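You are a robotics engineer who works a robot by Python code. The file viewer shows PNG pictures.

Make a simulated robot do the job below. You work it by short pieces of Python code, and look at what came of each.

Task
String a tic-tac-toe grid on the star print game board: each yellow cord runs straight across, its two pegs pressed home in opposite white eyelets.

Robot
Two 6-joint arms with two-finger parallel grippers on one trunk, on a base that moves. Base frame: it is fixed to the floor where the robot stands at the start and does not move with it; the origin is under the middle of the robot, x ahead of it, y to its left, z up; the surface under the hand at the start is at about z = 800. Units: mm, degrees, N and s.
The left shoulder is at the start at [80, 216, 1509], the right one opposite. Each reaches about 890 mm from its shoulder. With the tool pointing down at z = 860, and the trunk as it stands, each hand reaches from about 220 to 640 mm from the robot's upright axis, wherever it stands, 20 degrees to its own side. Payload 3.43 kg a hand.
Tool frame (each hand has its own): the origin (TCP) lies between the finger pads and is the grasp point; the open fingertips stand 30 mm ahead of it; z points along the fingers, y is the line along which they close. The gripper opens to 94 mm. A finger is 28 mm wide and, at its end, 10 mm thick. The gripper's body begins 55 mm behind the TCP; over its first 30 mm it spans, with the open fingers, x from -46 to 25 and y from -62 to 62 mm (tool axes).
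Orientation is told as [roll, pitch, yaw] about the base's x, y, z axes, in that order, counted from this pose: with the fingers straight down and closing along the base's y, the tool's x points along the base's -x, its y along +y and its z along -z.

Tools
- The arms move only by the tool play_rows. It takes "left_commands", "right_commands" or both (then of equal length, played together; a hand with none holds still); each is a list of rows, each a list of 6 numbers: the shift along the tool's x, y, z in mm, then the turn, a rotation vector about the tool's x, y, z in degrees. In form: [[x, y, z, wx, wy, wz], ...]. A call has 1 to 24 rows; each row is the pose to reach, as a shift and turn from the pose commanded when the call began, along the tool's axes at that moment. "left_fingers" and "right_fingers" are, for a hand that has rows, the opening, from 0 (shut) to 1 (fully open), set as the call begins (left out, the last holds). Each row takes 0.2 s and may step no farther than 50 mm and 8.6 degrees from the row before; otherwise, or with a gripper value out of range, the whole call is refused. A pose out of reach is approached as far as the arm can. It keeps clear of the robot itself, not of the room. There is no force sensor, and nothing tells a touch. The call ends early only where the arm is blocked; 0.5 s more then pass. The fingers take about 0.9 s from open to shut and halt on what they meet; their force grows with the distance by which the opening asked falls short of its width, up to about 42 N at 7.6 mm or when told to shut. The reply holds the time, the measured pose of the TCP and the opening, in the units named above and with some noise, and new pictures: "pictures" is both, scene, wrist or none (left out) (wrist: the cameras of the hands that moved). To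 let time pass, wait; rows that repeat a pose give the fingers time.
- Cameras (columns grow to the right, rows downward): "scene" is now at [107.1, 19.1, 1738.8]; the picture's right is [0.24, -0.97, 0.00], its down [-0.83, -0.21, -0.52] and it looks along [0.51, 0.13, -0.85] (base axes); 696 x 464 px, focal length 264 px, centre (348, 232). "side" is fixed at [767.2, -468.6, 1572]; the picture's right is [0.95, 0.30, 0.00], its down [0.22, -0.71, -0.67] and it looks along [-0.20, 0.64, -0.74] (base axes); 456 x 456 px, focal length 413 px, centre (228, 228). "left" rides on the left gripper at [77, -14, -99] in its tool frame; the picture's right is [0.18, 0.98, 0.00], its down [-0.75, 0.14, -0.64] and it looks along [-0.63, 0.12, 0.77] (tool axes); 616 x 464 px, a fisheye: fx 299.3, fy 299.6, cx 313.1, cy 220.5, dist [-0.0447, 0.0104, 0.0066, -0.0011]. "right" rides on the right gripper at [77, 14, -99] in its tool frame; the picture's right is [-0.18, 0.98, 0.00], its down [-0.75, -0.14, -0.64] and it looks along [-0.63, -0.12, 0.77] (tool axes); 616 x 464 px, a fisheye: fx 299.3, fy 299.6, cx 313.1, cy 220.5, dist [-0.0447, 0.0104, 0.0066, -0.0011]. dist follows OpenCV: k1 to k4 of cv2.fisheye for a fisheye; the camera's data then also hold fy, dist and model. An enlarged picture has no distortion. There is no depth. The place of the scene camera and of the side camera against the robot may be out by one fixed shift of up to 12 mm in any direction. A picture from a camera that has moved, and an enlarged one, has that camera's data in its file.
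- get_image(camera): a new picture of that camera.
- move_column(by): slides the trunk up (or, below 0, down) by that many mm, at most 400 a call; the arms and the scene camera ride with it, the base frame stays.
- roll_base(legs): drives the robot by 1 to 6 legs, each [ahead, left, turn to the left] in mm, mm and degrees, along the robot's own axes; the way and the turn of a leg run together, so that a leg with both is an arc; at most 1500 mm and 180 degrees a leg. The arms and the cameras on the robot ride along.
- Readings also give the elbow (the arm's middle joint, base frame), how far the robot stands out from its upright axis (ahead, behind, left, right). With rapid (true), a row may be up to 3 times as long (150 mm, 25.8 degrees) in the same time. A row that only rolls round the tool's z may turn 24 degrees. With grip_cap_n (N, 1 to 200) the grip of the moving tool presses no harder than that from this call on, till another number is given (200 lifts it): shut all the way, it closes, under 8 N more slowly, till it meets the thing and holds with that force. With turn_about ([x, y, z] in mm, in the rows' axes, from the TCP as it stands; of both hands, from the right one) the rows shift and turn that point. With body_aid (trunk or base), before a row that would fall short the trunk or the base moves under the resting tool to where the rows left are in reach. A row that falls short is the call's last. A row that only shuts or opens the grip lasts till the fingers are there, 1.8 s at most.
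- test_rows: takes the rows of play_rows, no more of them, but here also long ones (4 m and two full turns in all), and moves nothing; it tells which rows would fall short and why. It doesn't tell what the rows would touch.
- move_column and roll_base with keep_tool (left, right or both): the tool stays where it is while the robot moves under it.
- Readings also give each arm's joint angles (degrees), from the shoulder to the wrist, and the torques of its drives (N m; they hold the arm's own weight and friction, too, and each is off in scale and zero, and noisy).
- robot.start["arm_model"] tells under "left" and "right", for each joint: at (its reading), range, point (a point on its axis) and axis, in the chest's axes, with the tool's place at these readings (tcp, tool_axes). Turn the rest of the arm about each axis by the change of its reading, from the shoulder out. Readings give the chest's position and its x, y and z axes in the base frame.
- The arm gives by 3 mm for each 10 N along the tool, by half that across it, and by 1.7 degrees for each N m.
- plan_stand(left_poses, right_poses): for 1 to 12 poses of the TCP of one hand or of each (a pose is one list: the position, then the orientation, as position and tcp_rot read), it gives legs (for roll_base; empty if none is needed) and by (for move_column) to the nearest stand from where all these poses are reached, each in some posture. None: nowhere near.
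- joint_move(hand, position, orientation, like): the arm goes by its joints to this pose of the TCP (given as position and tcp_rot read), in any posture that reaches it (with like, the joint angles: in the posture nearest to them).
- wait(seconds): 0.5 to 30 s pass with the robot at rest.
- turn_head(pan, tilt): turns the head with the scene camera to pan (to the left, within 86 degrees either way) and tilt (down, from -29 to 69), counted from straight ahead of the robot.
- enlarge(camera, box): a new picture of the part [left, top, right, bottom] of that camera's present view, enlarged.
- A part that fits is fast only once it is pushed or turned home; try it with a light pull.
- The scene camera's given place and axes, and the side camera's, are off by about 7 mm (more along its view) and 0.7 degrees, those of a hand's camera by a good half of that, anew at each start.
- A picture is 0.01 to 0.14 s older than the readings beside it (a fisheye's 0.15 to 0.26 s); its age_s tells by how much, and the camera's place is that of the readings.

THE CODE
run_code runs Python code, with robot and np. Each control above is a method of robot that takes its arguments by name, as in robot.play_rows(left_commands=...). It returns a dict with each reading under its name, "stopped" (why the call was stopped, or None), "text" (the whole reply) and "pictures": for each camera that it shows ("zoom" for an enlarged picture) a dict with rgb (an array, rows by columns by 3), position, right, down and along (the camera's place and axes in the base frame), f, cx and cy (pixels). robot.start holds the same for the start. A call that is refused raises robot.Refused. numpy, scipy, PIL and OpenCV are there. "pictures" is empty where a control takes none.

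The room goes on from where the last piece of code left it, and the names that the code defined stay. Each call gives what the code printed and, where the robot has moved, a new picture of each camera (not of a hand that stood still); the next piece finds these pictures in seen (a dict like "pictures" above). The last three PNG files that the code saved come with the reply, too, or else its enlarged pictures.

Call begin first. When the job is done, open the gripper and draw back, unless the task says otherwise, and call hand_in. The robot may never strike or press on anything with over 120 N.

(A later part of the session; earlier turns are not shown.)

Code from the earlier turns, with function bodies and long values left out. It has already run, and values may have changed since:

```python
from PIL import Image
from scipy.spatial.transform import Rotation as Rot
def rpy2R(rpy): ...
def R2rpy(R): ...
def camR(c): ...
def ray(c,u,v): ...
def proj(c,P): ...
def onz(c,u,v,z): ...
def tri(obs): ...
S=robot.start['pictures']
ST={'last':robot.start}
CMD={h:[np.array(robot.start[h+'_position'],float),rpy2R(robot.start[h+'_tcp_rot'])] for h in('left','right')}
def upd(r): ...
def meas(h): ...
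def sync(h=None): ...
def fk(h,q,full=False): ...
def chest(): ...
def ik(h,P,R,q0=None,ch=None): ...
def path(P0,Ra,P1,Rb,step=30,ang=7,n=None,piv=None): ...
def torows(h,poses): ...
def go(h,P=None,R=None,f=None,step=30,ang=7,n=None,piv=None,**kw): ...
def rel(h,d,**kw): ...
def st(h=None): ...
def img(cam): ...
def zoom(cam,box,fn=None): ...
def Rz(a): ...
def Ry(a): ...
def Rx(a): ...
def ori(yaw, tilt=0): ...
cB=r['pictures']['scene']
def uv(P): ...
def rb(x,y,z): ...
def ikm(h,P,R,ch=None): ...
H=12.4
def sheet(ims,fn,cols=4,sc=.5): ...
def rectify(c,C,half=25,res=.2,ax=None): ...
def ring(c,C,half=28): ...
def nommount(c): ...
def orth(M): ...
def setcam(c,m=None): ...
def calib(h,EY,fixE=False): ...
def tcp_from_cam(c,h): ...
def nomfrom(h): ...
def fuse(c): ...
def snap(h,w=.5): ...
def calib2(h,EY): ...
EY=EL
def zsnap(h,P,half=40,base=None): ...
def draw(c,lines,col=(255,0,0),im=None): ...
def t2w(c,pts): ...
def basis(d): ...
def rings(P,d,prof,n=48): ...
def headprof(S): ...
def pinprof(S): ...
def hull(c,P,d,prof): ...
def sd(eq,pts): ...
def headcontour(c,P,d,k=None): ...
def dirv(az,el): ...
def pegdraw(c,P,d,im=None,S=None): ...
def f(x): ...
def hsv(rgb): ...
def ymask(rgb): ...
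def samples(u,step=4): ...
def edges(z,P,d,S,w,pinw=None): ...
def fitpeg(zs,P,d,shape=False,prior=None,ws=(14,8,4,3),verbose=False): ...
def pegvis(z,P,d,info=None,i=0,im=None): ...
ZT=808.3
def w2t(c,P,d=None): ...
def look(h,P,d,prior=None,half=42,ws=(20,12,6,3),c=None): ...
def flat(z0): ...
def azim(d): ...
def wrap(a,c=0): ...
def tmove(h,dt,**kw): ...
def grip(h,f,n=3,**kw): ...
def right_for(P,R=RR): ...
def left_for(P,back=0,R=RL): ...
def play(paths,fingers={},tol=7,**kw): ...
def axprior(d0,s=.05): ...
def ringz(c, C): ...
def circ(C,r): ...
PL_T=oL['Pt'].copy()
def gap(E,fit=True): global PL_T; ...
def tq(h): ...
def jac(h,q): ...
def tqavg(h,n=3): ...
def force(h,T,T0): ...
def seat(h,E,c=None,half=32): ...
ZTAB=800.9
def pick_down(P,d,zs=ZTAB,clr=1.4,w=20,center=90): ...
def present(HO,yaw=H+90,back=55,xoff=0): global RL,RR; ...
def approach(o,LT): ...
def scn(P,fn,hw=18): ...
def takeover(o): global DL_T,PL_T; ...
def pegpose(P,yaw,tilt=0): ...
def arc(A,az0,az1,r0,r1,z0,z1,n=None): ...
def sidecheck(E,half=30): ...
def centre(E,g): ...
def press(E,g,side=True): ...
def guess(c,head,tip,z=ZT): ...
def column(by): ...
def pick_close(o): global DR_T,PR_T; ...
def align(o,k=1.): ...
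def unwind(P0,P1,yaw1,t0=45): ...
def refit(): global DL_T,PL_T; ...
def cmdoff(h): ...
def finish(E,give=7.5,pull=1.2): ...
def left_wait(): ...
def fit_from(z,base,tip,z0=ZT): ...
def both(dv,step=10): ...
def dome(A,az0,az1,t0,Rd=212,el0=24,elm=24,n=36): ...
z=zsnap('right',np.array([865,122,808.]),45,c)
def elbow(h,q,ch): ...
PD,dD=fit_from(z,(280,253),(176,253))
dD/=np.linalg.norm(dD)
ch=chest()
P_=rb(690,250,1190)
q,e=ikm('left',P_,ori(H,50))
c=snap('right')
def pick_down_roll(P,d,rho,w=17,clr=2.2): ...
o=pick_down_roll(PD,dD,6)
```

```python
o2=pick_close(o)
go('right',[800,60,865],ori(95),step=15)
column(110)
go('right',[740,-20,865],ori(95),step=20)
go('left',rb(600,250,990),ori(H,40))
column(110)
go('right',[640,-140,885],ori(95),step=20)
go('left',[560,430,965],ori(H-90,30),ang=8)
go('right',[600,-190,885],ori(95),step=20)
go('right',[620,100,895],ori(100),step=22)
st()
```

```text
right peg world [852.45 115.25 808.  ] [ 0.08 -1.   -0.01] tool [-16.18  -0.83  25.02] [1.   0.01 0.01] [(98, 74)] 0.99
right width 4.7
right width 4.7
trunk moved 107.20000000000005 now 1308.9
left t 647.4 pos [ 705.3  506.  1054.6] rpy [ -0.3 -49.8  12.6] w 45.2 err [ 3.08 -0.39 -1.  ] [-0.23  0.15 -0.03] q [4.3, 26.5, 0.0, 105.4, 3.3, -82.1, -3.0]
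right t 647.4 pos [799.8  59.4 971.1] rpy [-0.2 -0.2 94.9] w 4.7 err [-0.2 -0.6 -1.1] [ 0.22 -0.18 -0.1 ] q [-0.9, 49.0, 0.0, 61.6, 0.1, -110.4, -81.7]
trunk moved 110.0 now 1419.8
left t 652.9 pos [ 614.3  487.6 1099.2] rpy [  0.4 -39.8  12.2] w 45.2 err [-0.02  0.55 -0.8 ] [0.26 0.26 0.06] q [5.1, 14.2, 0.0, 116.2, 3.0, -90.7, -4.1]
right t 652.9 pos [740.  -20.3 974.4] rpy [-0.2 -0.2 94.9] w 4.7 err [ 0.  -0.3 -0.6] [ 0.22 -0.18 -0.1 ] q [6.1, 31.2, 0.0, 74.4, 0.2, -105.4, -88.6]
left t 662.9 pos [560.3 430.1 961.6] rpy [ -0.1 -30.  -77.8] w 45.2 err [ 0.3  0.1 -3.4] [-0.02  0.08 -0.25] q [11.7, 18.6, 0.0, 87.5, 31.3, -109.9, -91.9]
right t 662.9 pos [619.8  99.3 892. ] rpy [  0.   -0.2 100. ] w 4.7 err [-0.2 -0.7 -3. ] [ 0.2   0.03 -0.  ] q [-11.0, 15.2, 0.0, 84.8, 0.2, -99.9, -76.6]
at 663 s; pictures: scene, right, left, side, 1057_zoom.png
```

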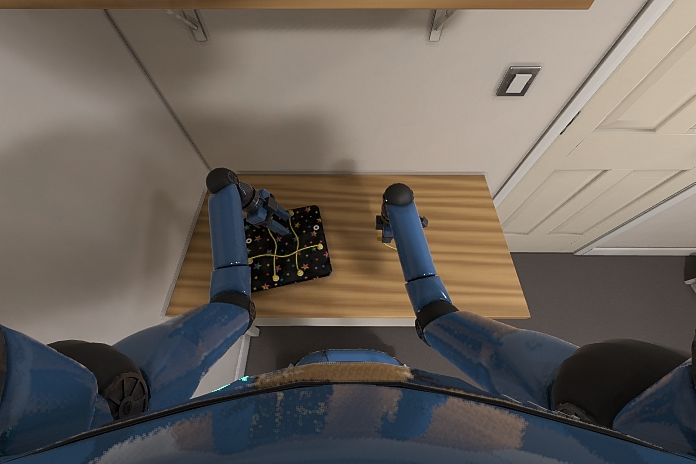

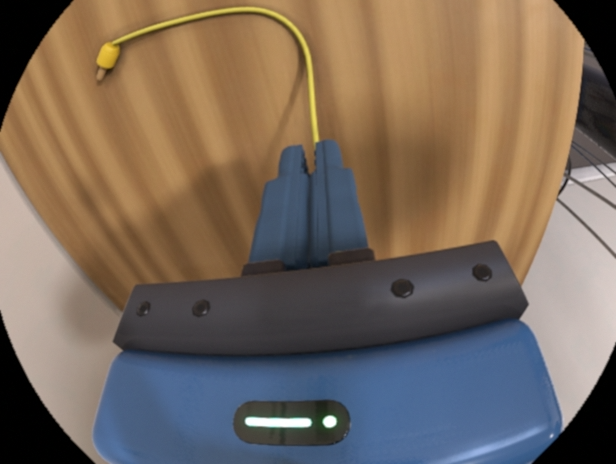

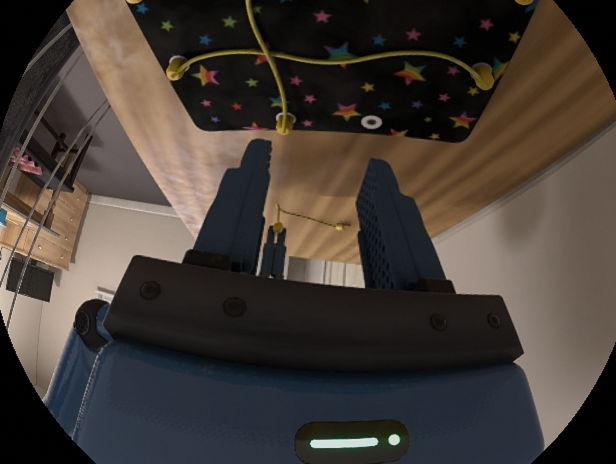

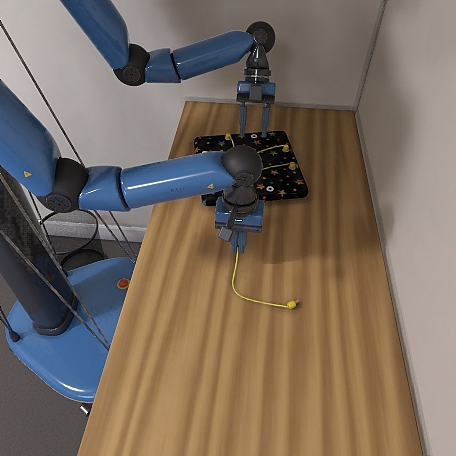

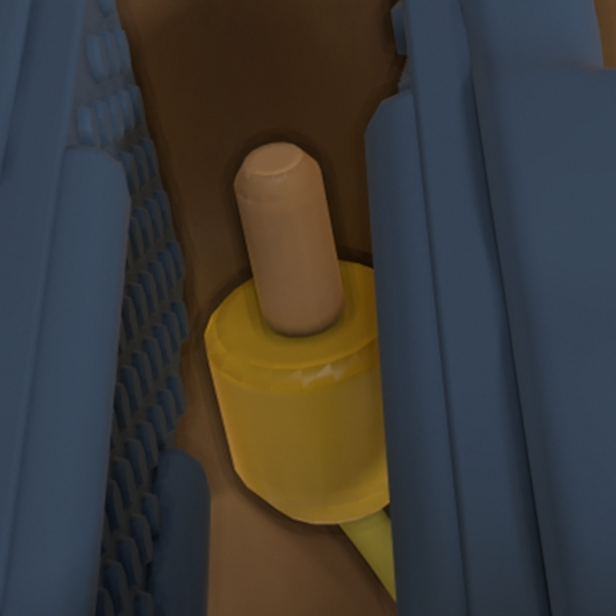

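```python
go('right',[500,20,885],ori(100),step=20)
go('right',[470,-20,885],ori(100),step=20)
go('right',[540,150,890],ori(100),step=20)
go('left',[560,450,965],ori(H-90,35))
go('right',[600,270,900],ori(H+90,15),step=20)
HO=np.array([610,240,920.])
o=present(HO,back=45,xoff=0); Image.fromarray(o['vis']).save('a.png'); st(); scn(HO,'b.png',40);
```

```text
expected [609.71 239.48 920.  ] [ 0.15 -0.69 -0.71]
left peg world [609.39 240.66 920.37] [ 0.16 -0.7  -0.69] tool [-0.36 -0.7  75.83] [-0.02  0.01  1.  ] [(123, 0)] 0.91
left t 676.6 pos [600.6 293.3 973.4] rpy [  0.2 -45.  -77.9] w 40.1 err [ 2.44 -0.57 -1.75] [ 0.03 -0.14 -0.16] q [-0.7, 17.8, 0.0, 84.9, 45.5, -98.6, -80.8]
right t 676.6 pos [615.4 211.9 926. ] rpy [ -0.4 -44.6 102.5] w 4.7 err [-0.85  0.32 -0.4 ] [-0.02 -0.3  -0.18] q [-6.6, 17.5, 0.0, 76.7, 44.2, -88.2, -82.4]
at 677 s; pictures: scene, right, left, side, a.png, b.png
```

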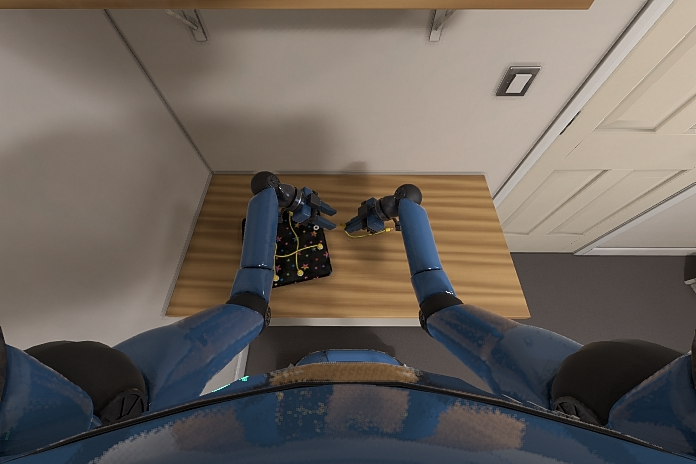

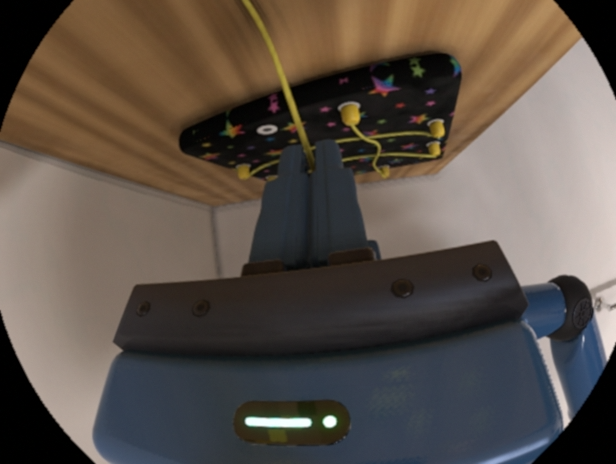

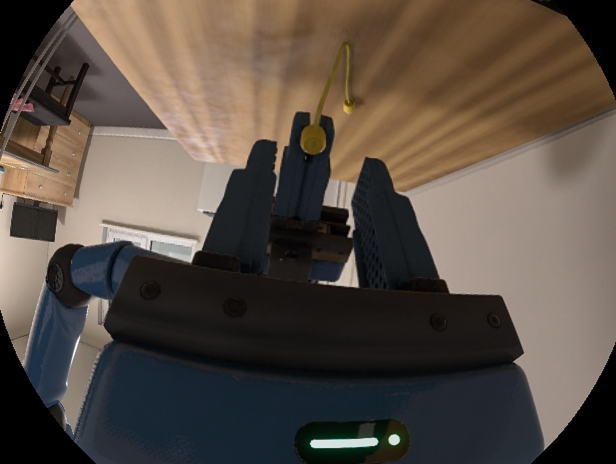

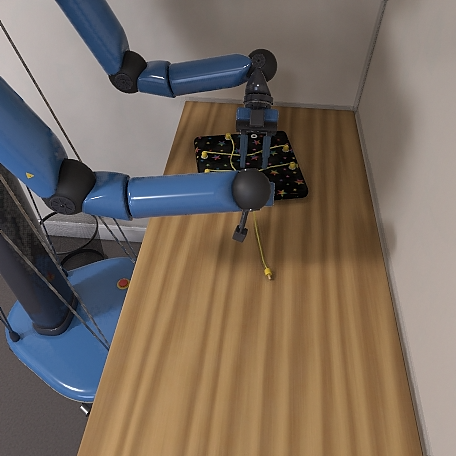

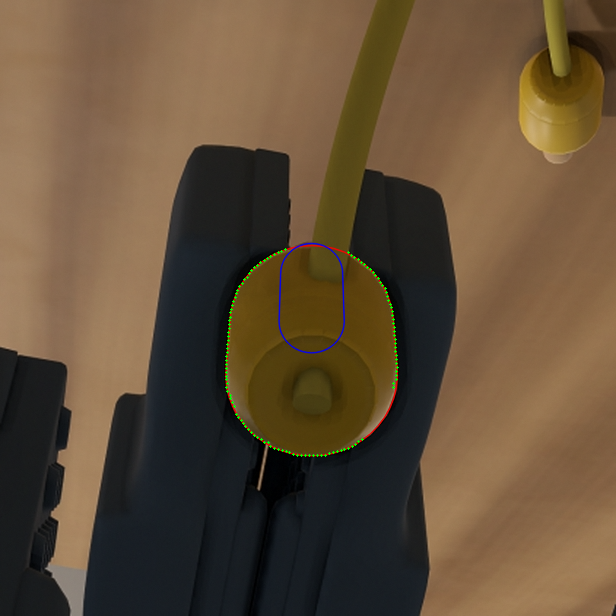

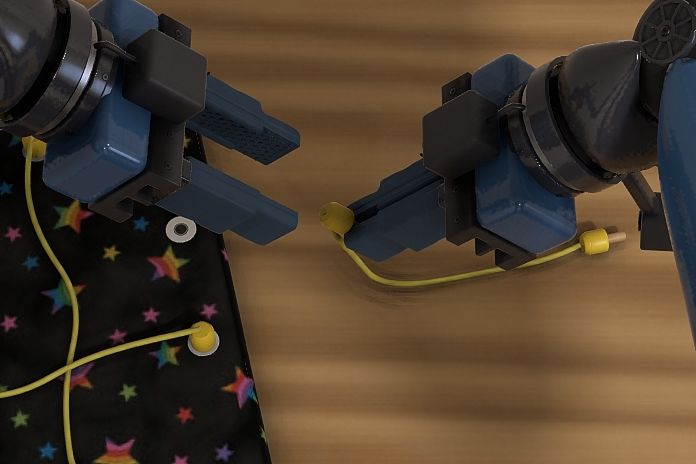

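```python
o=approach(o,[0.5,0,33.4]); o=align(o); Image.fromarray(o['vis']).save('a.png'); st(); scn(HO,'b.png');
```

```text
left peg world [608.77 241.99 919.48] [ 0.15 -0.69 -0.71] tool [ 0.64  0.81 44.47] [-0.  0.  1.] [(123, 1)] 0.95
left peg world [608.41 240.1  918.97] [ 0.15 -0.68 -0.72] tool [ 0.22 -0.13 34.25] [ 0.01 -0.    1.  ] [(112, 2)] 0.85
left peg world [608.47 240.19 919.03] [ 0.15 -0.68 -0.71] tool [ 0.19  0.   34.12] [ 0.01 -0.    1.  ] [(122, 2)] 0.81
left t 680.2 pos [605.  263.7 943.2] rpy [  0.2 -45.  -77.9] w 32.2 err [ 0.06  0.21 -2.69] [ 0.03 -0.14 -0.16] q [-4.5, 17.6, 0.0, 79.8, 44.8, -92.2, -81.9]
right t 680.2 pos [615.4 211.9 926. ] rpy [ -0.4 -44.6 102.5] w 4.7 err [-0.85  0.32 -0.4 ] [-0.02 -0.3  -0.18] q [-6.6, 17.5, 0.0, 76.7, 44.2, -88.2, -82.4]
at 680 s; pictures: scene, left, side, a.png, b.png
```

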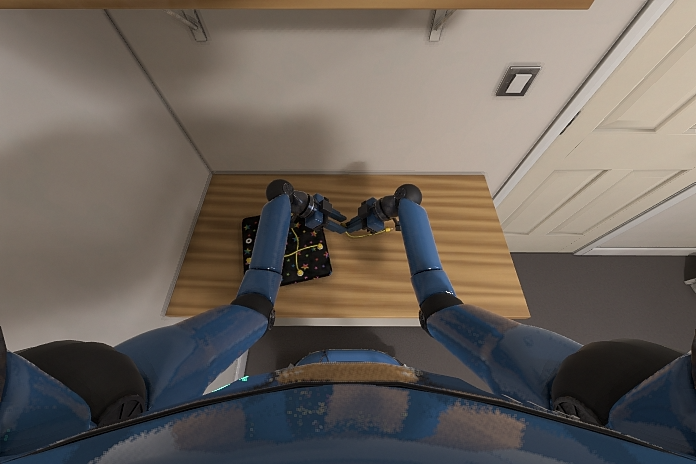

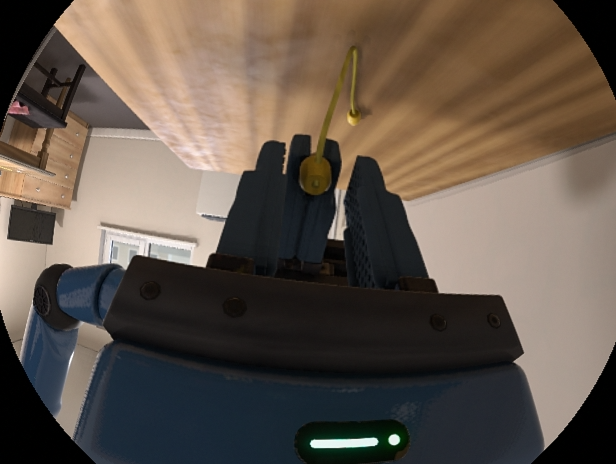

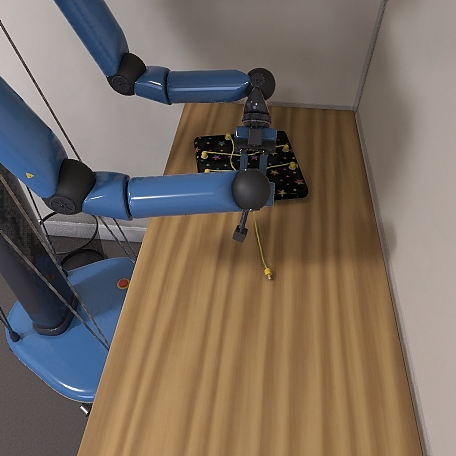

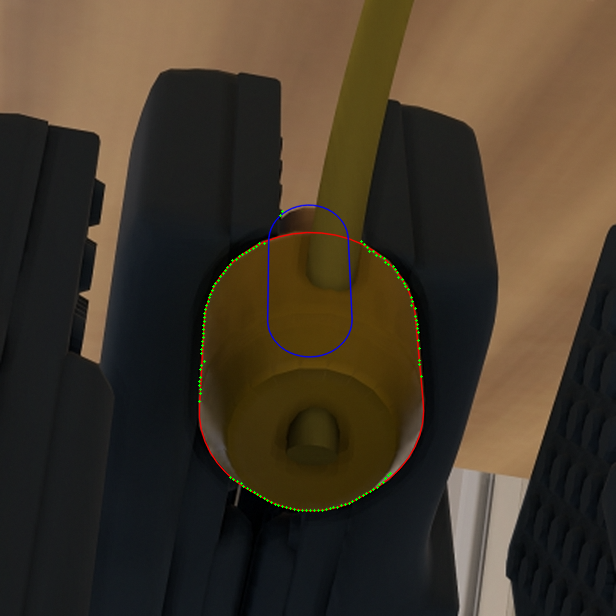

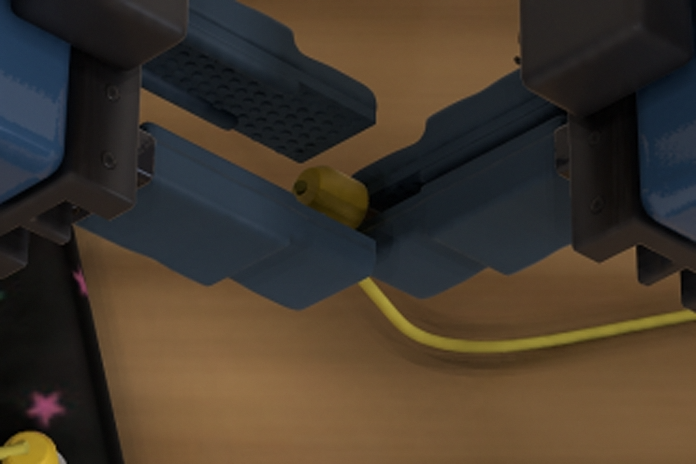

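```python
o2=takeover(o)
go('right',[650,0,945],ori(100,10),f=1)
Pn=CMD['left'][0]+CMD['left'][1]@PL_T; t0=-R2rpy(CMD['left'][1])[1]
play({'left':unwind(Pn,np.array([628,305,905.]),105,t0)})
E=EY['R2']
go('left',*pegpose(E+dirv(105,0)*10+[0,0,13+35],105),step=15)
go('left',*pegpose(E+[0,0,13+14]-cmdoff('left'),105),step=8)
o3=refit(); g,im,z=gap(E)
g,im2=centre(E,g)
sheet([o2['vis'],o3['vis'],im,im2],'a.png',2,1); st('left')
```

```text
left width 13.5
left peg world [609.23 240.61 918.79] [ 0.15 -0.69 -0.71] tool [ 0.81  0.48 34.15] [ 0.01 -0.    1.  ] [(48, 0)] 0.77
left peg world [632.39 349.91 856.42] [ 0.01  0.01 -1.  ] tool [ 1.04  0.54 34.15] [-0.01 -0.01  1.  ] [(73, 21)] 0.9
tip-hole [-0.82 -2.88 15.71] r 9.53 71 hole [633.31 352.93 827.76]
tip-hole [0.44 0.32 7.43] r 9.46 52 hole [634.62 352.54 827.76]
tip-hole [0.87 0.11 3.62] r 9.5 43 hole [634.05 352.49 827.76]
tip-hole [ 0.02 -0.09  3.13] r 9.5 45 hole [633.94 353.03 827.76]
left t 703.5 pos [634.4 353.7 878.7] rpy [ -0.1   0.  104.9] w 13.5 err [ 0.07  1.1  -0.88] [ 0.03 -0.1  -0.1 ] q [-11.1, 28.0, 0.0, 62.6, -0.1, -90.5, 103.6]
at 704 s; pictures: scene, right, left, side, a.png
```

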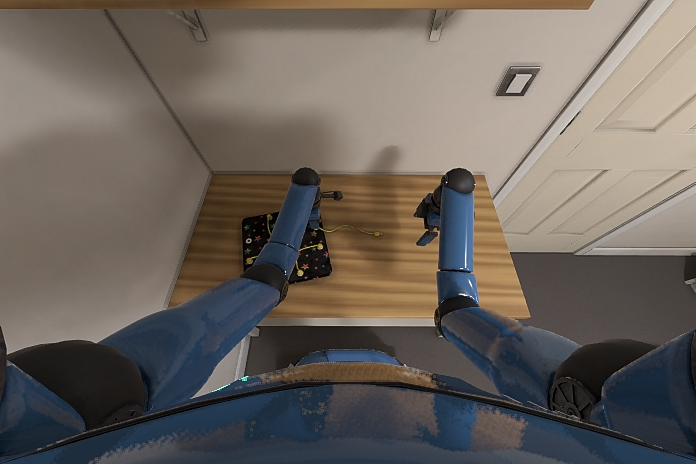

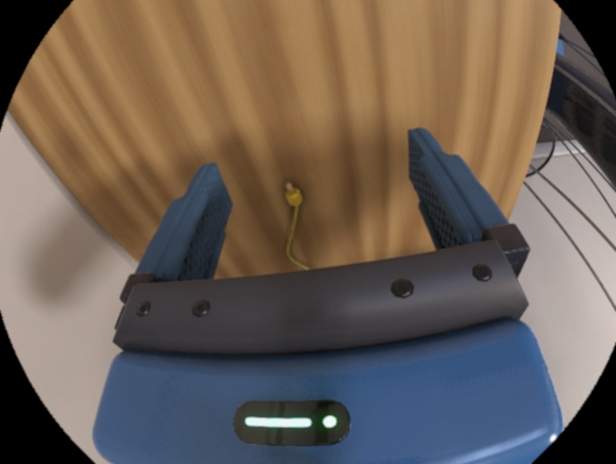

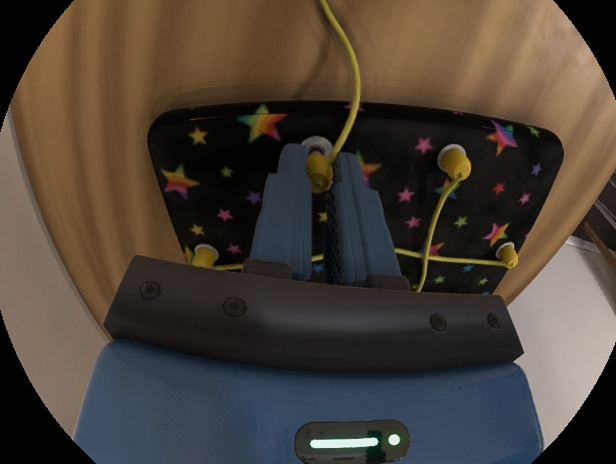

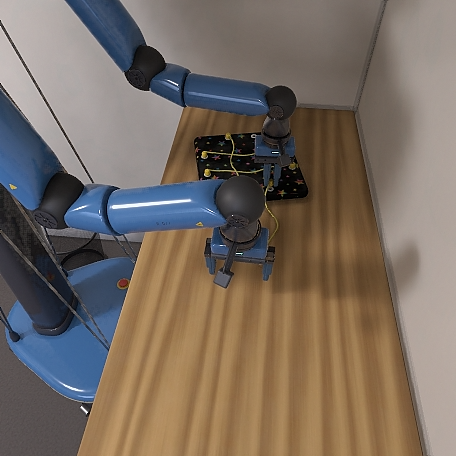

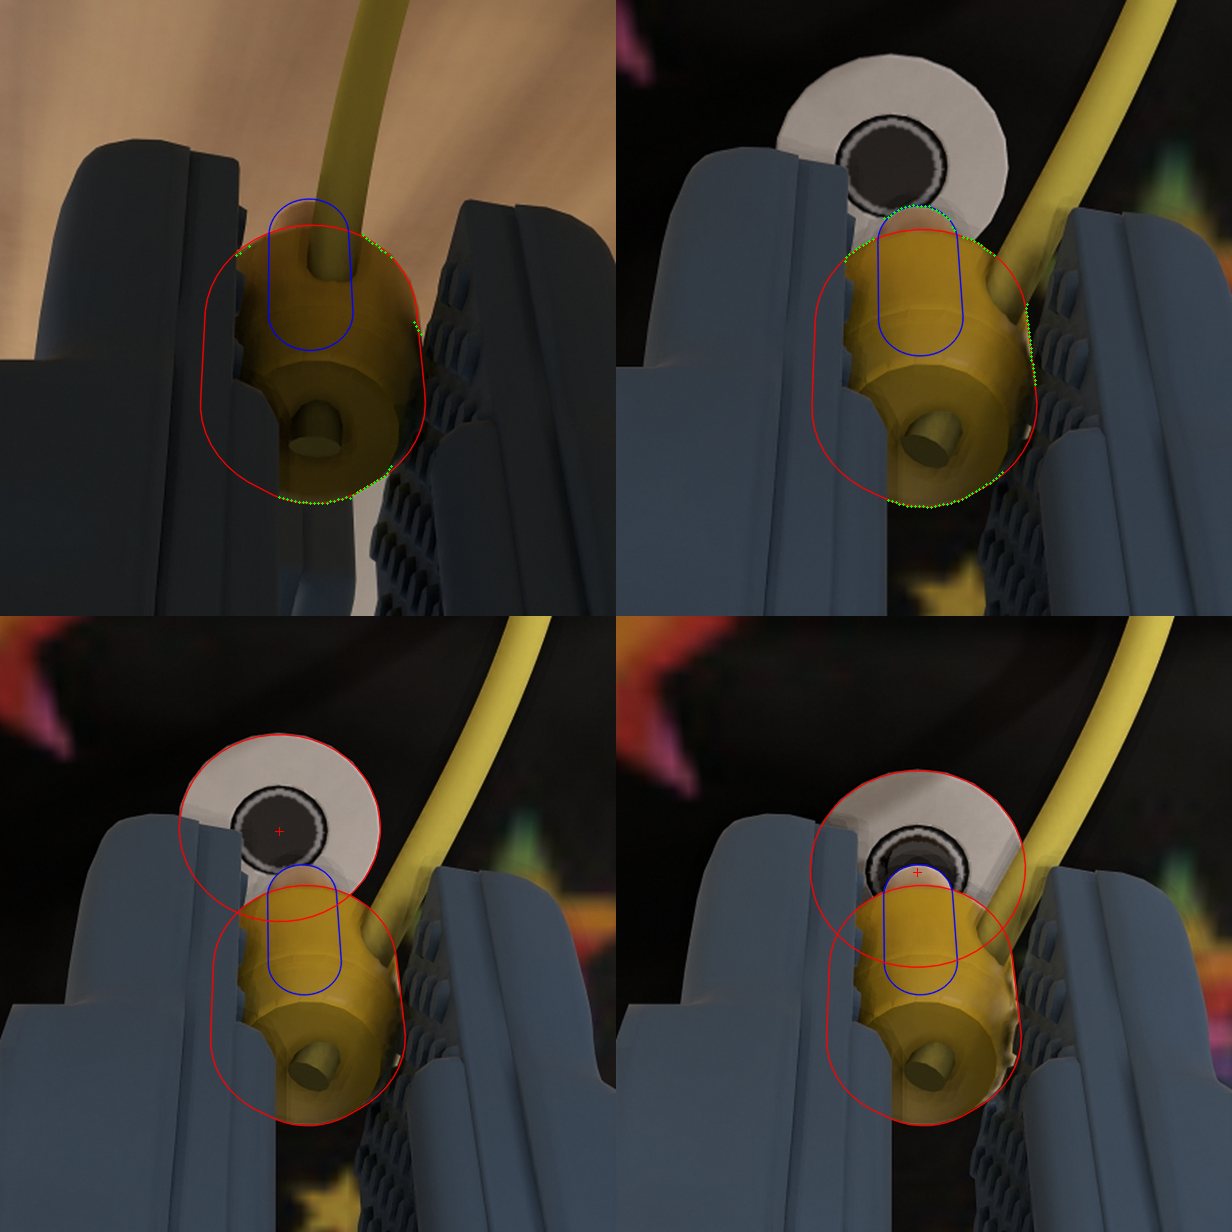

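```python
def left_wait():
    rel('left',[0,0,50],step=25)
    go('left',[560,430,945],ori(20),ang=8)
    go('left',[570,420,965],ori(H-90,30),ang=8)
over,ims=press(E,g,side=False); print(over)
g2,im3,z=gap(E)
if over is not None:
    oL=finish(E); sheet([im3,oL['vis']],'a.png',2,1)
    left_wait()
    cs=img('scene'); Pg=onz(cs,377,234,808); print(Pg)
    go('right',[Pg[0]+3,Pg[1]-15,880],ori(105),f=60/94)
    c=snap('right'); z=zsnap('right',Pg,55,c); Image.fromarray(z['rgb']).save('b.png')
```

```text
cmd depth 4.0 above seat 9.1 give -0.7 F [4.27 0.05 0.49]
  cmd depth 8.0 above seat 8.0 give 2.2 F [ 4.4  -0.47  0.81]
  cmd depth 12.0 above seat 2.1 give 0.3 F [3.9  0.04 2.43]
  cmd depth 15.0 above seat 0.8 give 2.0 F [1.5  0.8  6.82]
  cmd depth 18.0 above seat 0.8 give 5.0 F [-0.06  1.55 11.4 ]
  cmd depth 20.5 above seat 0.7 give 7.4 F [-1.38  2.21 15.65]
7.5
tip-hole [  0.66  -0.53 -11.41] r 9.47 25 hole [633.72 352.6  827.76]
  pull: z pressed/neutral/pulled 862.6 862.6 862.6 F [ 1.16  0.08 -2.05]
  pressed again 862.6
left peg world [634.43 352.39 828.81] [-0.01  0.01 -1.  ] tool [ 1.09 -0.87 56.87] [-0.01  0.    1.  ] [(164, 0)] 0.99
  ring [634.17 352.82 827.76] 9.52 64  head-ring [ 0.26 -0.44  1.05]
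  height if centred 0.01
[673.67 135.   808.  ]
at 735 s; pictures: scene, right, left, side, a.png, b.png
```

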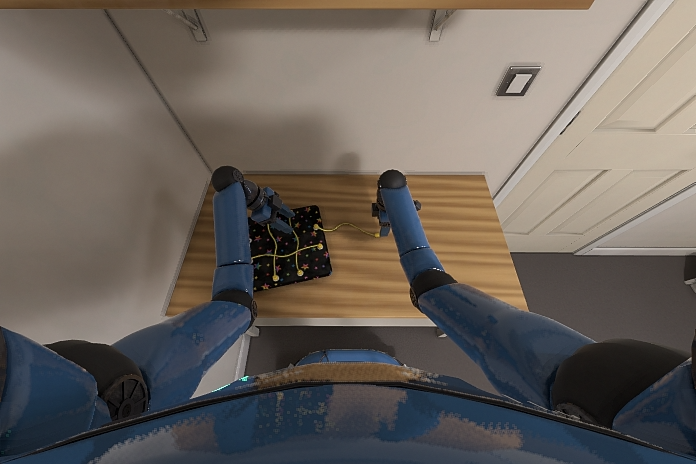

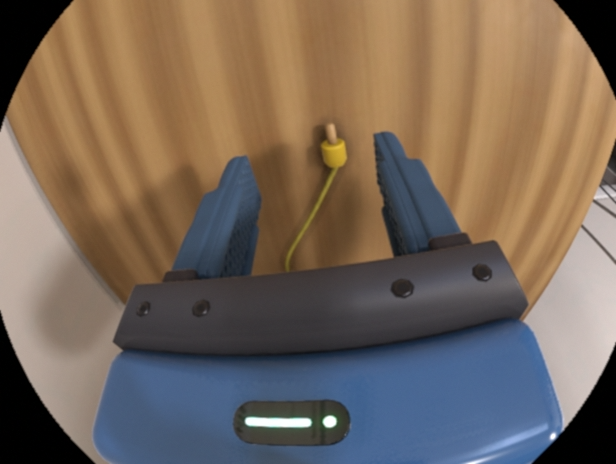

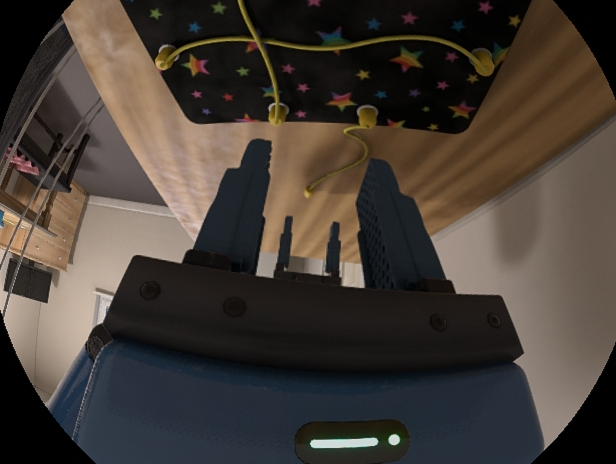

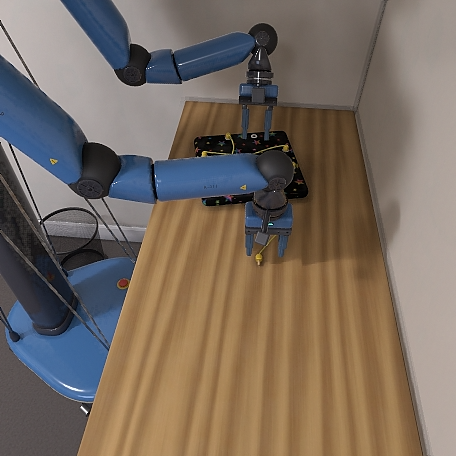

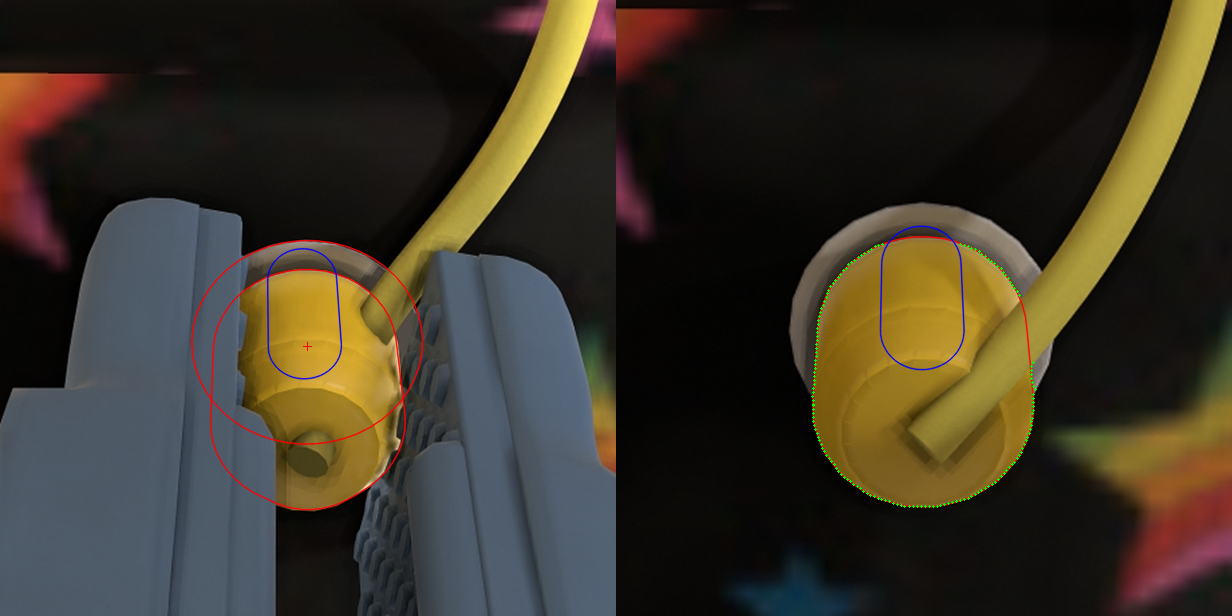

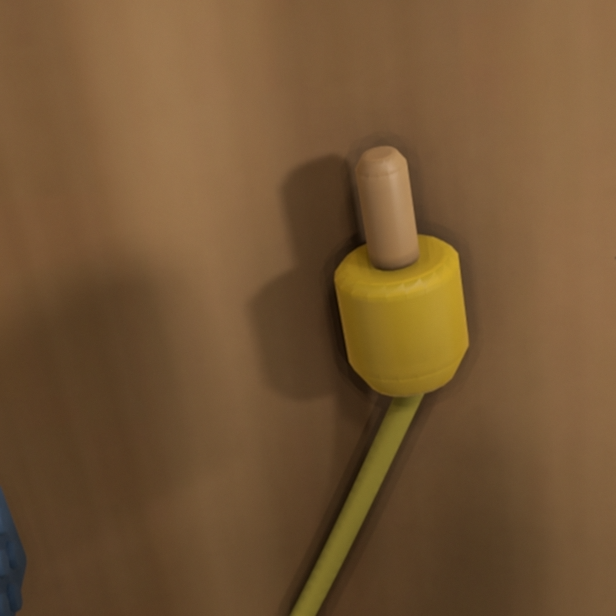

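```python
P,d=fit_from(z,(393,253),(380,157))
P[2]=ZT; d[2]=0; d/=np.linalg.norm(d)
o=pick_down(P,d); o2=pick_close(o); v1=o2['vis']
A=EY['R2']; B=EY['L2']
HO=np.r_[A[:2],0]+dirv(-78,0)*203+[0,0,918]
go('left',[625,350,965],ori(H-90,40))
o=present(HO,back=45,xoff=0); sheet([v1,o['vis']],'a.png',2,1); st(); scn(HO+[0,50,0],'b.png',45)
q=ST['last']['left_joint angles']
ps=dome(A,-78,115,45,Rd=218,elm=27)
for P,R in ps[::3]+ps[-1:]:
    q,e=ik('left',P,R,q); print(P,np.round(q),round(e,1))
```

```text
fit [663.92 125.25 807.85] [ 0.26 -0.97 -0.01] [(100, 52)] 0.99
phi -0.0 yaw 104.9 tgt [-15.3   0.   24. ]
right peg world [664.54 124.23 808.27] [ 0.26 -0.97 -0.  ] tool [-15.49   0.47  44.88] [1.   0.   0.01] [(93, 71)] 0.99
right peg world [664.23 124.19 808.13] [ 0.26 -0.97 -0.  ] tool [-14.77  -0.54  28.78] [ 1. -0.  0.] [(107, 76)] 0.91
right peg world [664.   124.64 808.37] [ 0.26 -0.97 -0.01] tool [-15.02  -0.06  25.01] [ 1.   -0.    0.01] [(96, 76)] 0.94
right peg world [663.96 124.63 808.51] [ 0.26 -0.97 -0.01] tool [-14.99  -0.13  24.86] [ 1.   -0.    0.01] [(98, 76)] 0.93
right width 4.9
right width 4.9
expected [676.6  152.6  916.21] [ 0.15 -0.69 -0.71]
left peg world [675.71 153.88 916.24] [ 0.16 -0.71 -0.68] tool [-0.14  1.07 78.05] [-0.04  0.    1.  ] [(114, 0)] 0.89
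left t 751.5 pos [662.9 206.8 971.5] rpy [  0.1 -44.8 -77.6] w 40.3 err [-1.92 -0.24 -1.65] [ 0.21 -0.03  0.07] q [-11.6, 27.3, 0.0, 69.8, 43.7, -87.0, -76.8]
right t 751.5 pos [682.3 125.9 923.9] rpy [ -0.1 -44.3 102.5] w 4.9 err [-0.4   0.17 -1.45] [ 0.06 -0.06  0.03] q [5.0, 26.2, 0.0, 63.3, 44.0, -93.0, -94.1]
[689.02 175.41 954.76] [-16.  30.   0.  62.  42. -78. -73.] 0.0
[729.01 207.59 978.12] [-15.  32.   0.  65.  33. -74. -57.] 0.0
[755.17 248.02 997.86] [-14.  33.   0.  68.  23. -73. -40.] 0.0
[ 767.88  290.65 1013.05] [-13.  34.   0.  70.  13. -74. -24.] 0.0
[ 770.    331.4  1023.37] [-12.  35.   0.  72.   5. -77.  -9.] 0.0
[ 764.95  369.01 1028.93] [-11.  36.   0.  72.  -3. -80.   6.] 0.0
[ 754.81  404.37 1029.94] [ -9.  37.   0.  71.  -9. -84.  20.] 0.0
[ 739.41  438.91 1026.45] [ -8.  38.   0.  69. -13. -88.  33.] 0.0
[ 716.67  472.77 1018.36] [ -5.  38.   0.  68. -15. -92.  46.] 0.0
[ 684.05  503.62 1005.53] [ -2.  37.   0.  69. -15. -97.  58.] 0.0
[640.52 526.78 988.07] [   3.   33.    0.   73.  -12. -102.   70.] 0.0
[587.97 536.6  966.58] [   8.   27.    0.   80.   -6. -106.   82.] 0.0
[550.35 533.39 950.58] [  11.   21.    0.   87.    0. -108.   91.] 0.0
at 751 s; pictures: scene, right, left, side, a.png, b.png
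```

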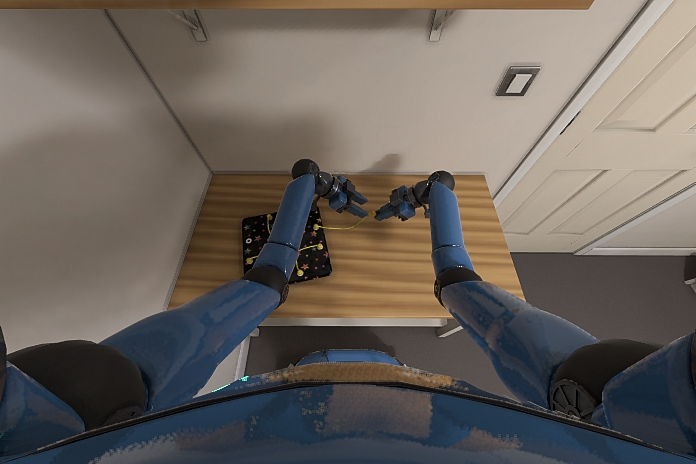

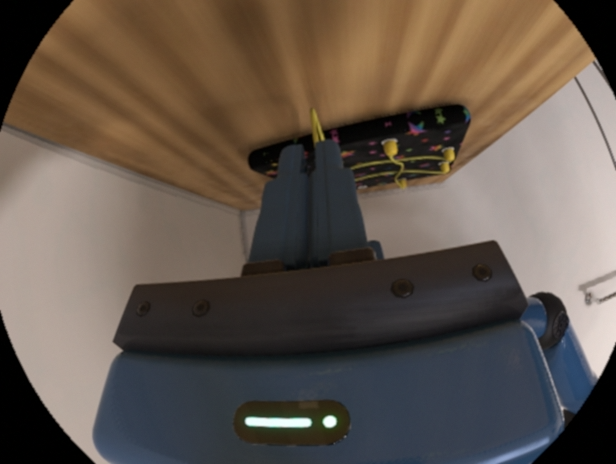

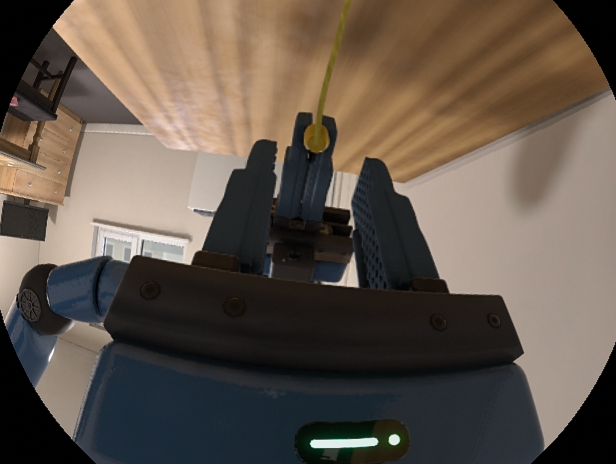

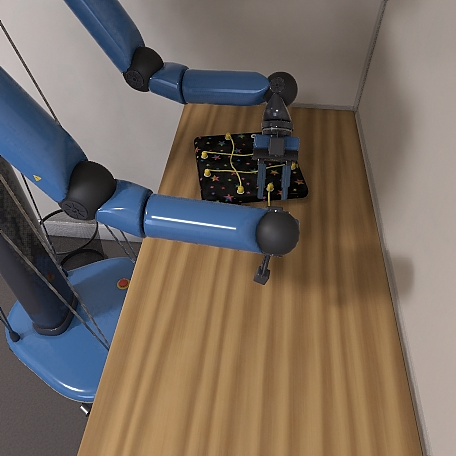

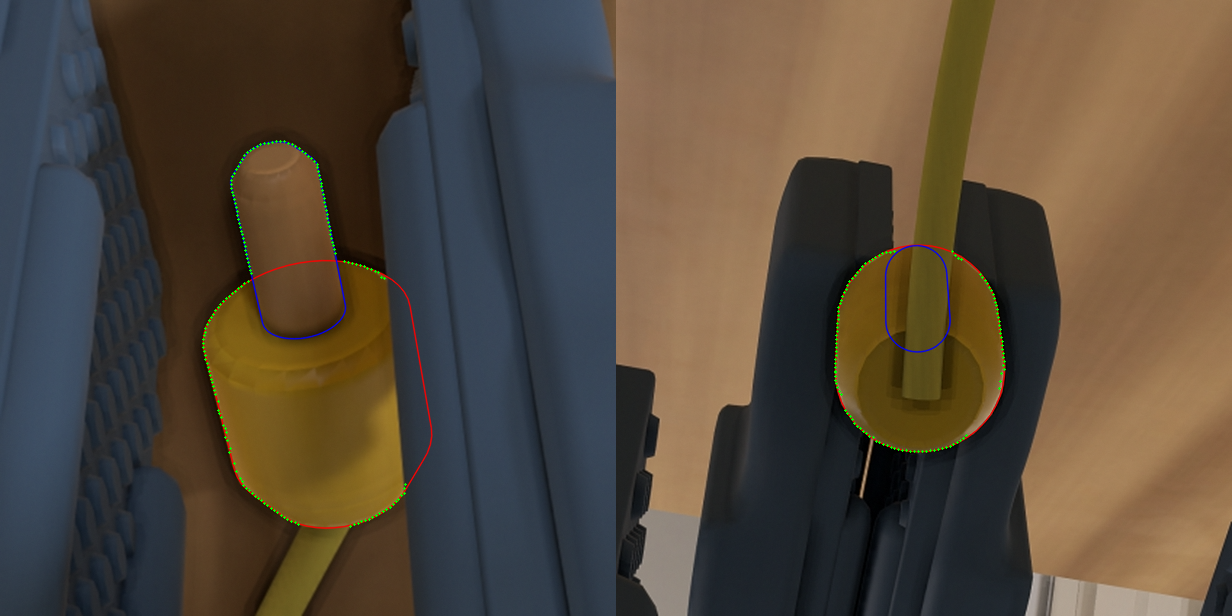

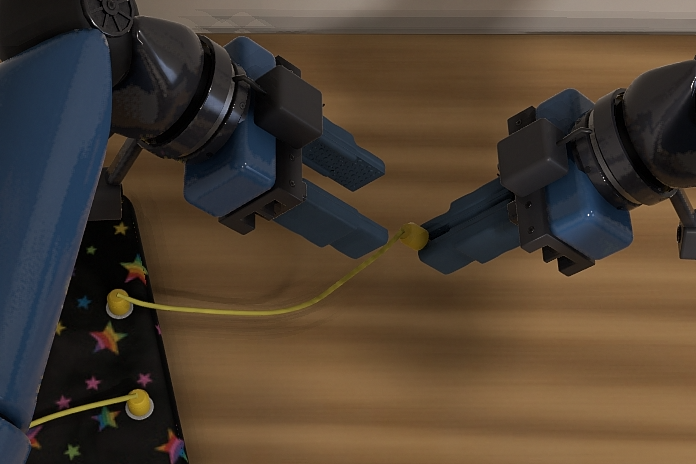

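```python
o=approach(o,[0.5,0,33.4]); o=align(o); Image.fromarray(o['vis']).save('a.png'); st(); scn(HO,'b.png');
```

```text
left peg world [675.39 153.92 916.59] [ 0.15 -0.7  -0.7 ] tool [ 0.43 -0.8  44.65] [-0.02 -0.    1.  ] [(110, 3)] 0.88
left peg world [676.09 152.33 916.09] [ 0.15 -0.7  -0.7 ] tool [ 0.97  0.53 33.63] [-0.02 -0.    1.  ] [(104, 3)] 0.82
left peg world [676.22 152.11 916.02] [ 0.15 -0.7  -0.7 ] tool [ 0.78  0.59 33.93] [-0.01 -0.01  1.  ] [(96, 2)] 0.81
left t 755.2 pos [672.1 174.3 940.3] rpy [  0.  -44.8 -77.7] w 31.9 err [-0.03 -0.74 -1.89] [ 0.2   0.04 -0.1 ] q [-15.1, 29.2, 0.0, 61.1, 43.8, -79.7, -79.0]
right t 755.2 pos [682.3 125.9 923.9] rpy [ -0.1 -44.3 102.5] w 4.9 err [-0.4   0.17 -1.45] [ 0.06 -0.06  0.03] q [5.0, 26.2, 0.0, 63.3, 44.0, -93.0, -94.1]
at 755 s; pictures: scene, left, side, a.png, b.png
```

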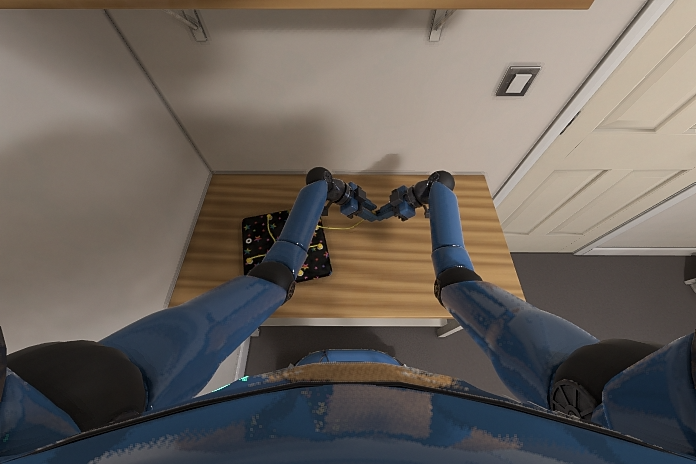

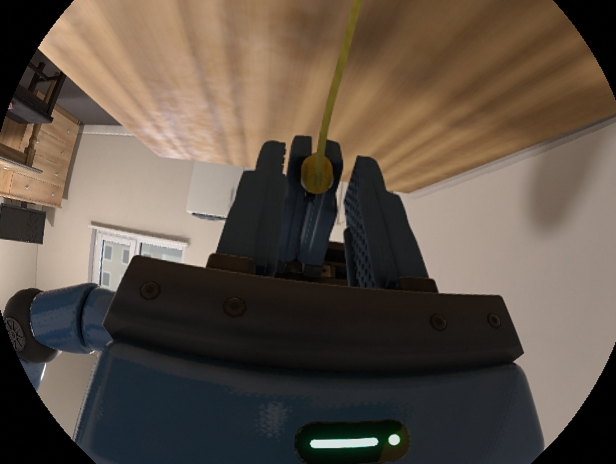

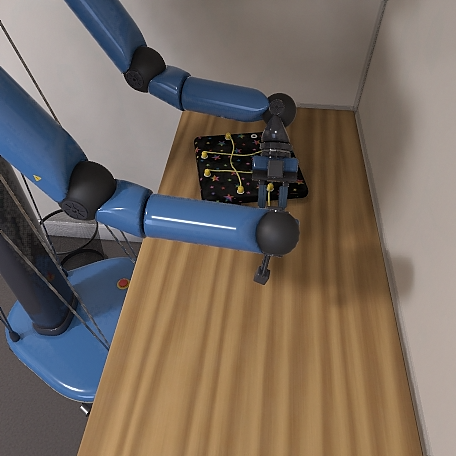

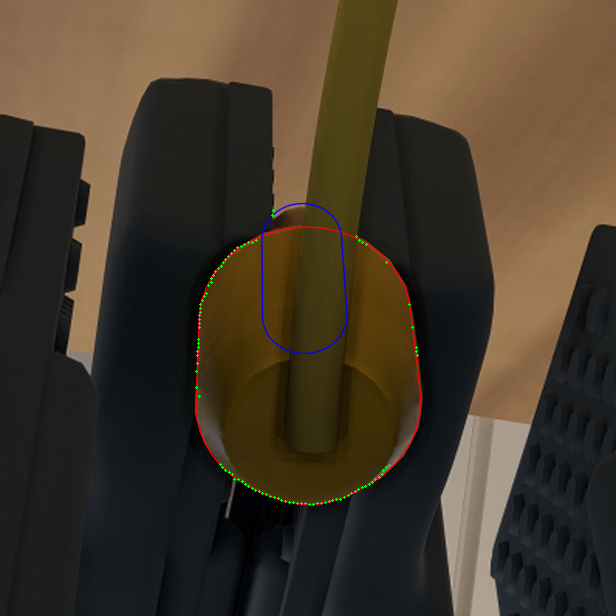

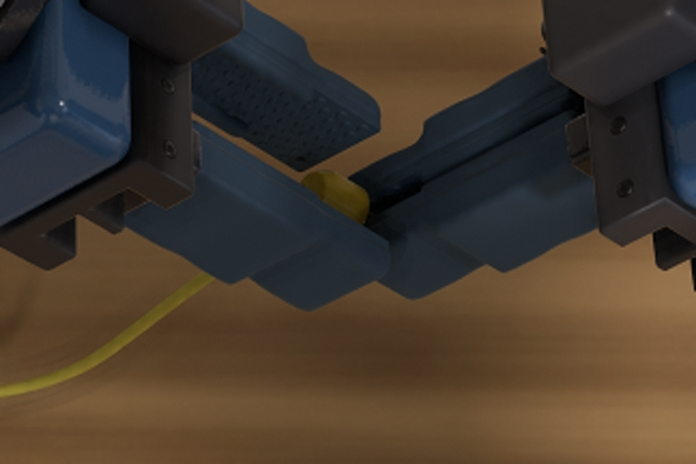

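```python
o2=takeover(o)
go('right',[660,-60,945],ori(100,10),f=1)
ps=dome(A,-78,115,45,Rd=218,elm=27)
play({'left':ps[:27]}); z1=zoom('side',[170,60,340,230])
play({'left':ps[27:]}); z2=zoom('side',[170,60,340,230]); sheet([z1['rgb'],z2['rgb']],'b.png',2,1)
u=(B-A)/np.linalg.norm(B-A); yawB=azim(u)
go('left',*pegpose(B-u*8+[0,0,13+13]-cmdoff('left'),yawB),step=10)
rel('left',u*8,step=4)
o3=refit(); g,im,z=gap(B)
g,im2=centre(B,g)
sheet([o2['vis'],o3['vis'],im,im2],'a.png',2,1); st('left')
```

```text
left width 13.2
left peg world [676.01 152.51 915.53] [ 0.15 -0.7  -0.7 ] tool [ 1.44  0.58 33.94] [-0.01 -0.    1.  ] [(40, 0)] 0.72
left peg world [532.74 569.24 853.44] [-0.    0.02 -1.  ] tool [ 1.51  0.64 33.94] [-0.02 -0.01  1.  ] [(76, 11)] 0.83
tip-hole [ 1.42  0.75 12.68] r 9.52 71 hole [531.29 568.78 827.76]
tip-hole [-0.07  0.38  8.84] r 9.51 63 hole [531.61 569.47 827.76]
tip-hole [ 0.31 -0.73  3.62] r 9.53 53 hole [531.44 569.54 827.76]
tip-hole [ 0.26 -0.75  3.57] r 9.54 51 hole [531.44 569.56 827.76]
left t 778.6 pos [532.1 570.3 878.4] rpy [ -0.1  -0.1 115. ] w 13.2 err [ 0.8  -0.09 -0.24] [ 0.13 -0.05 -0.15] q [16.3, 19.6, 0.0, 75.6, -0.1, -95.1, 86.3]
at 779 s; pictures: scene, right, left, side, b.png, a.png
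```

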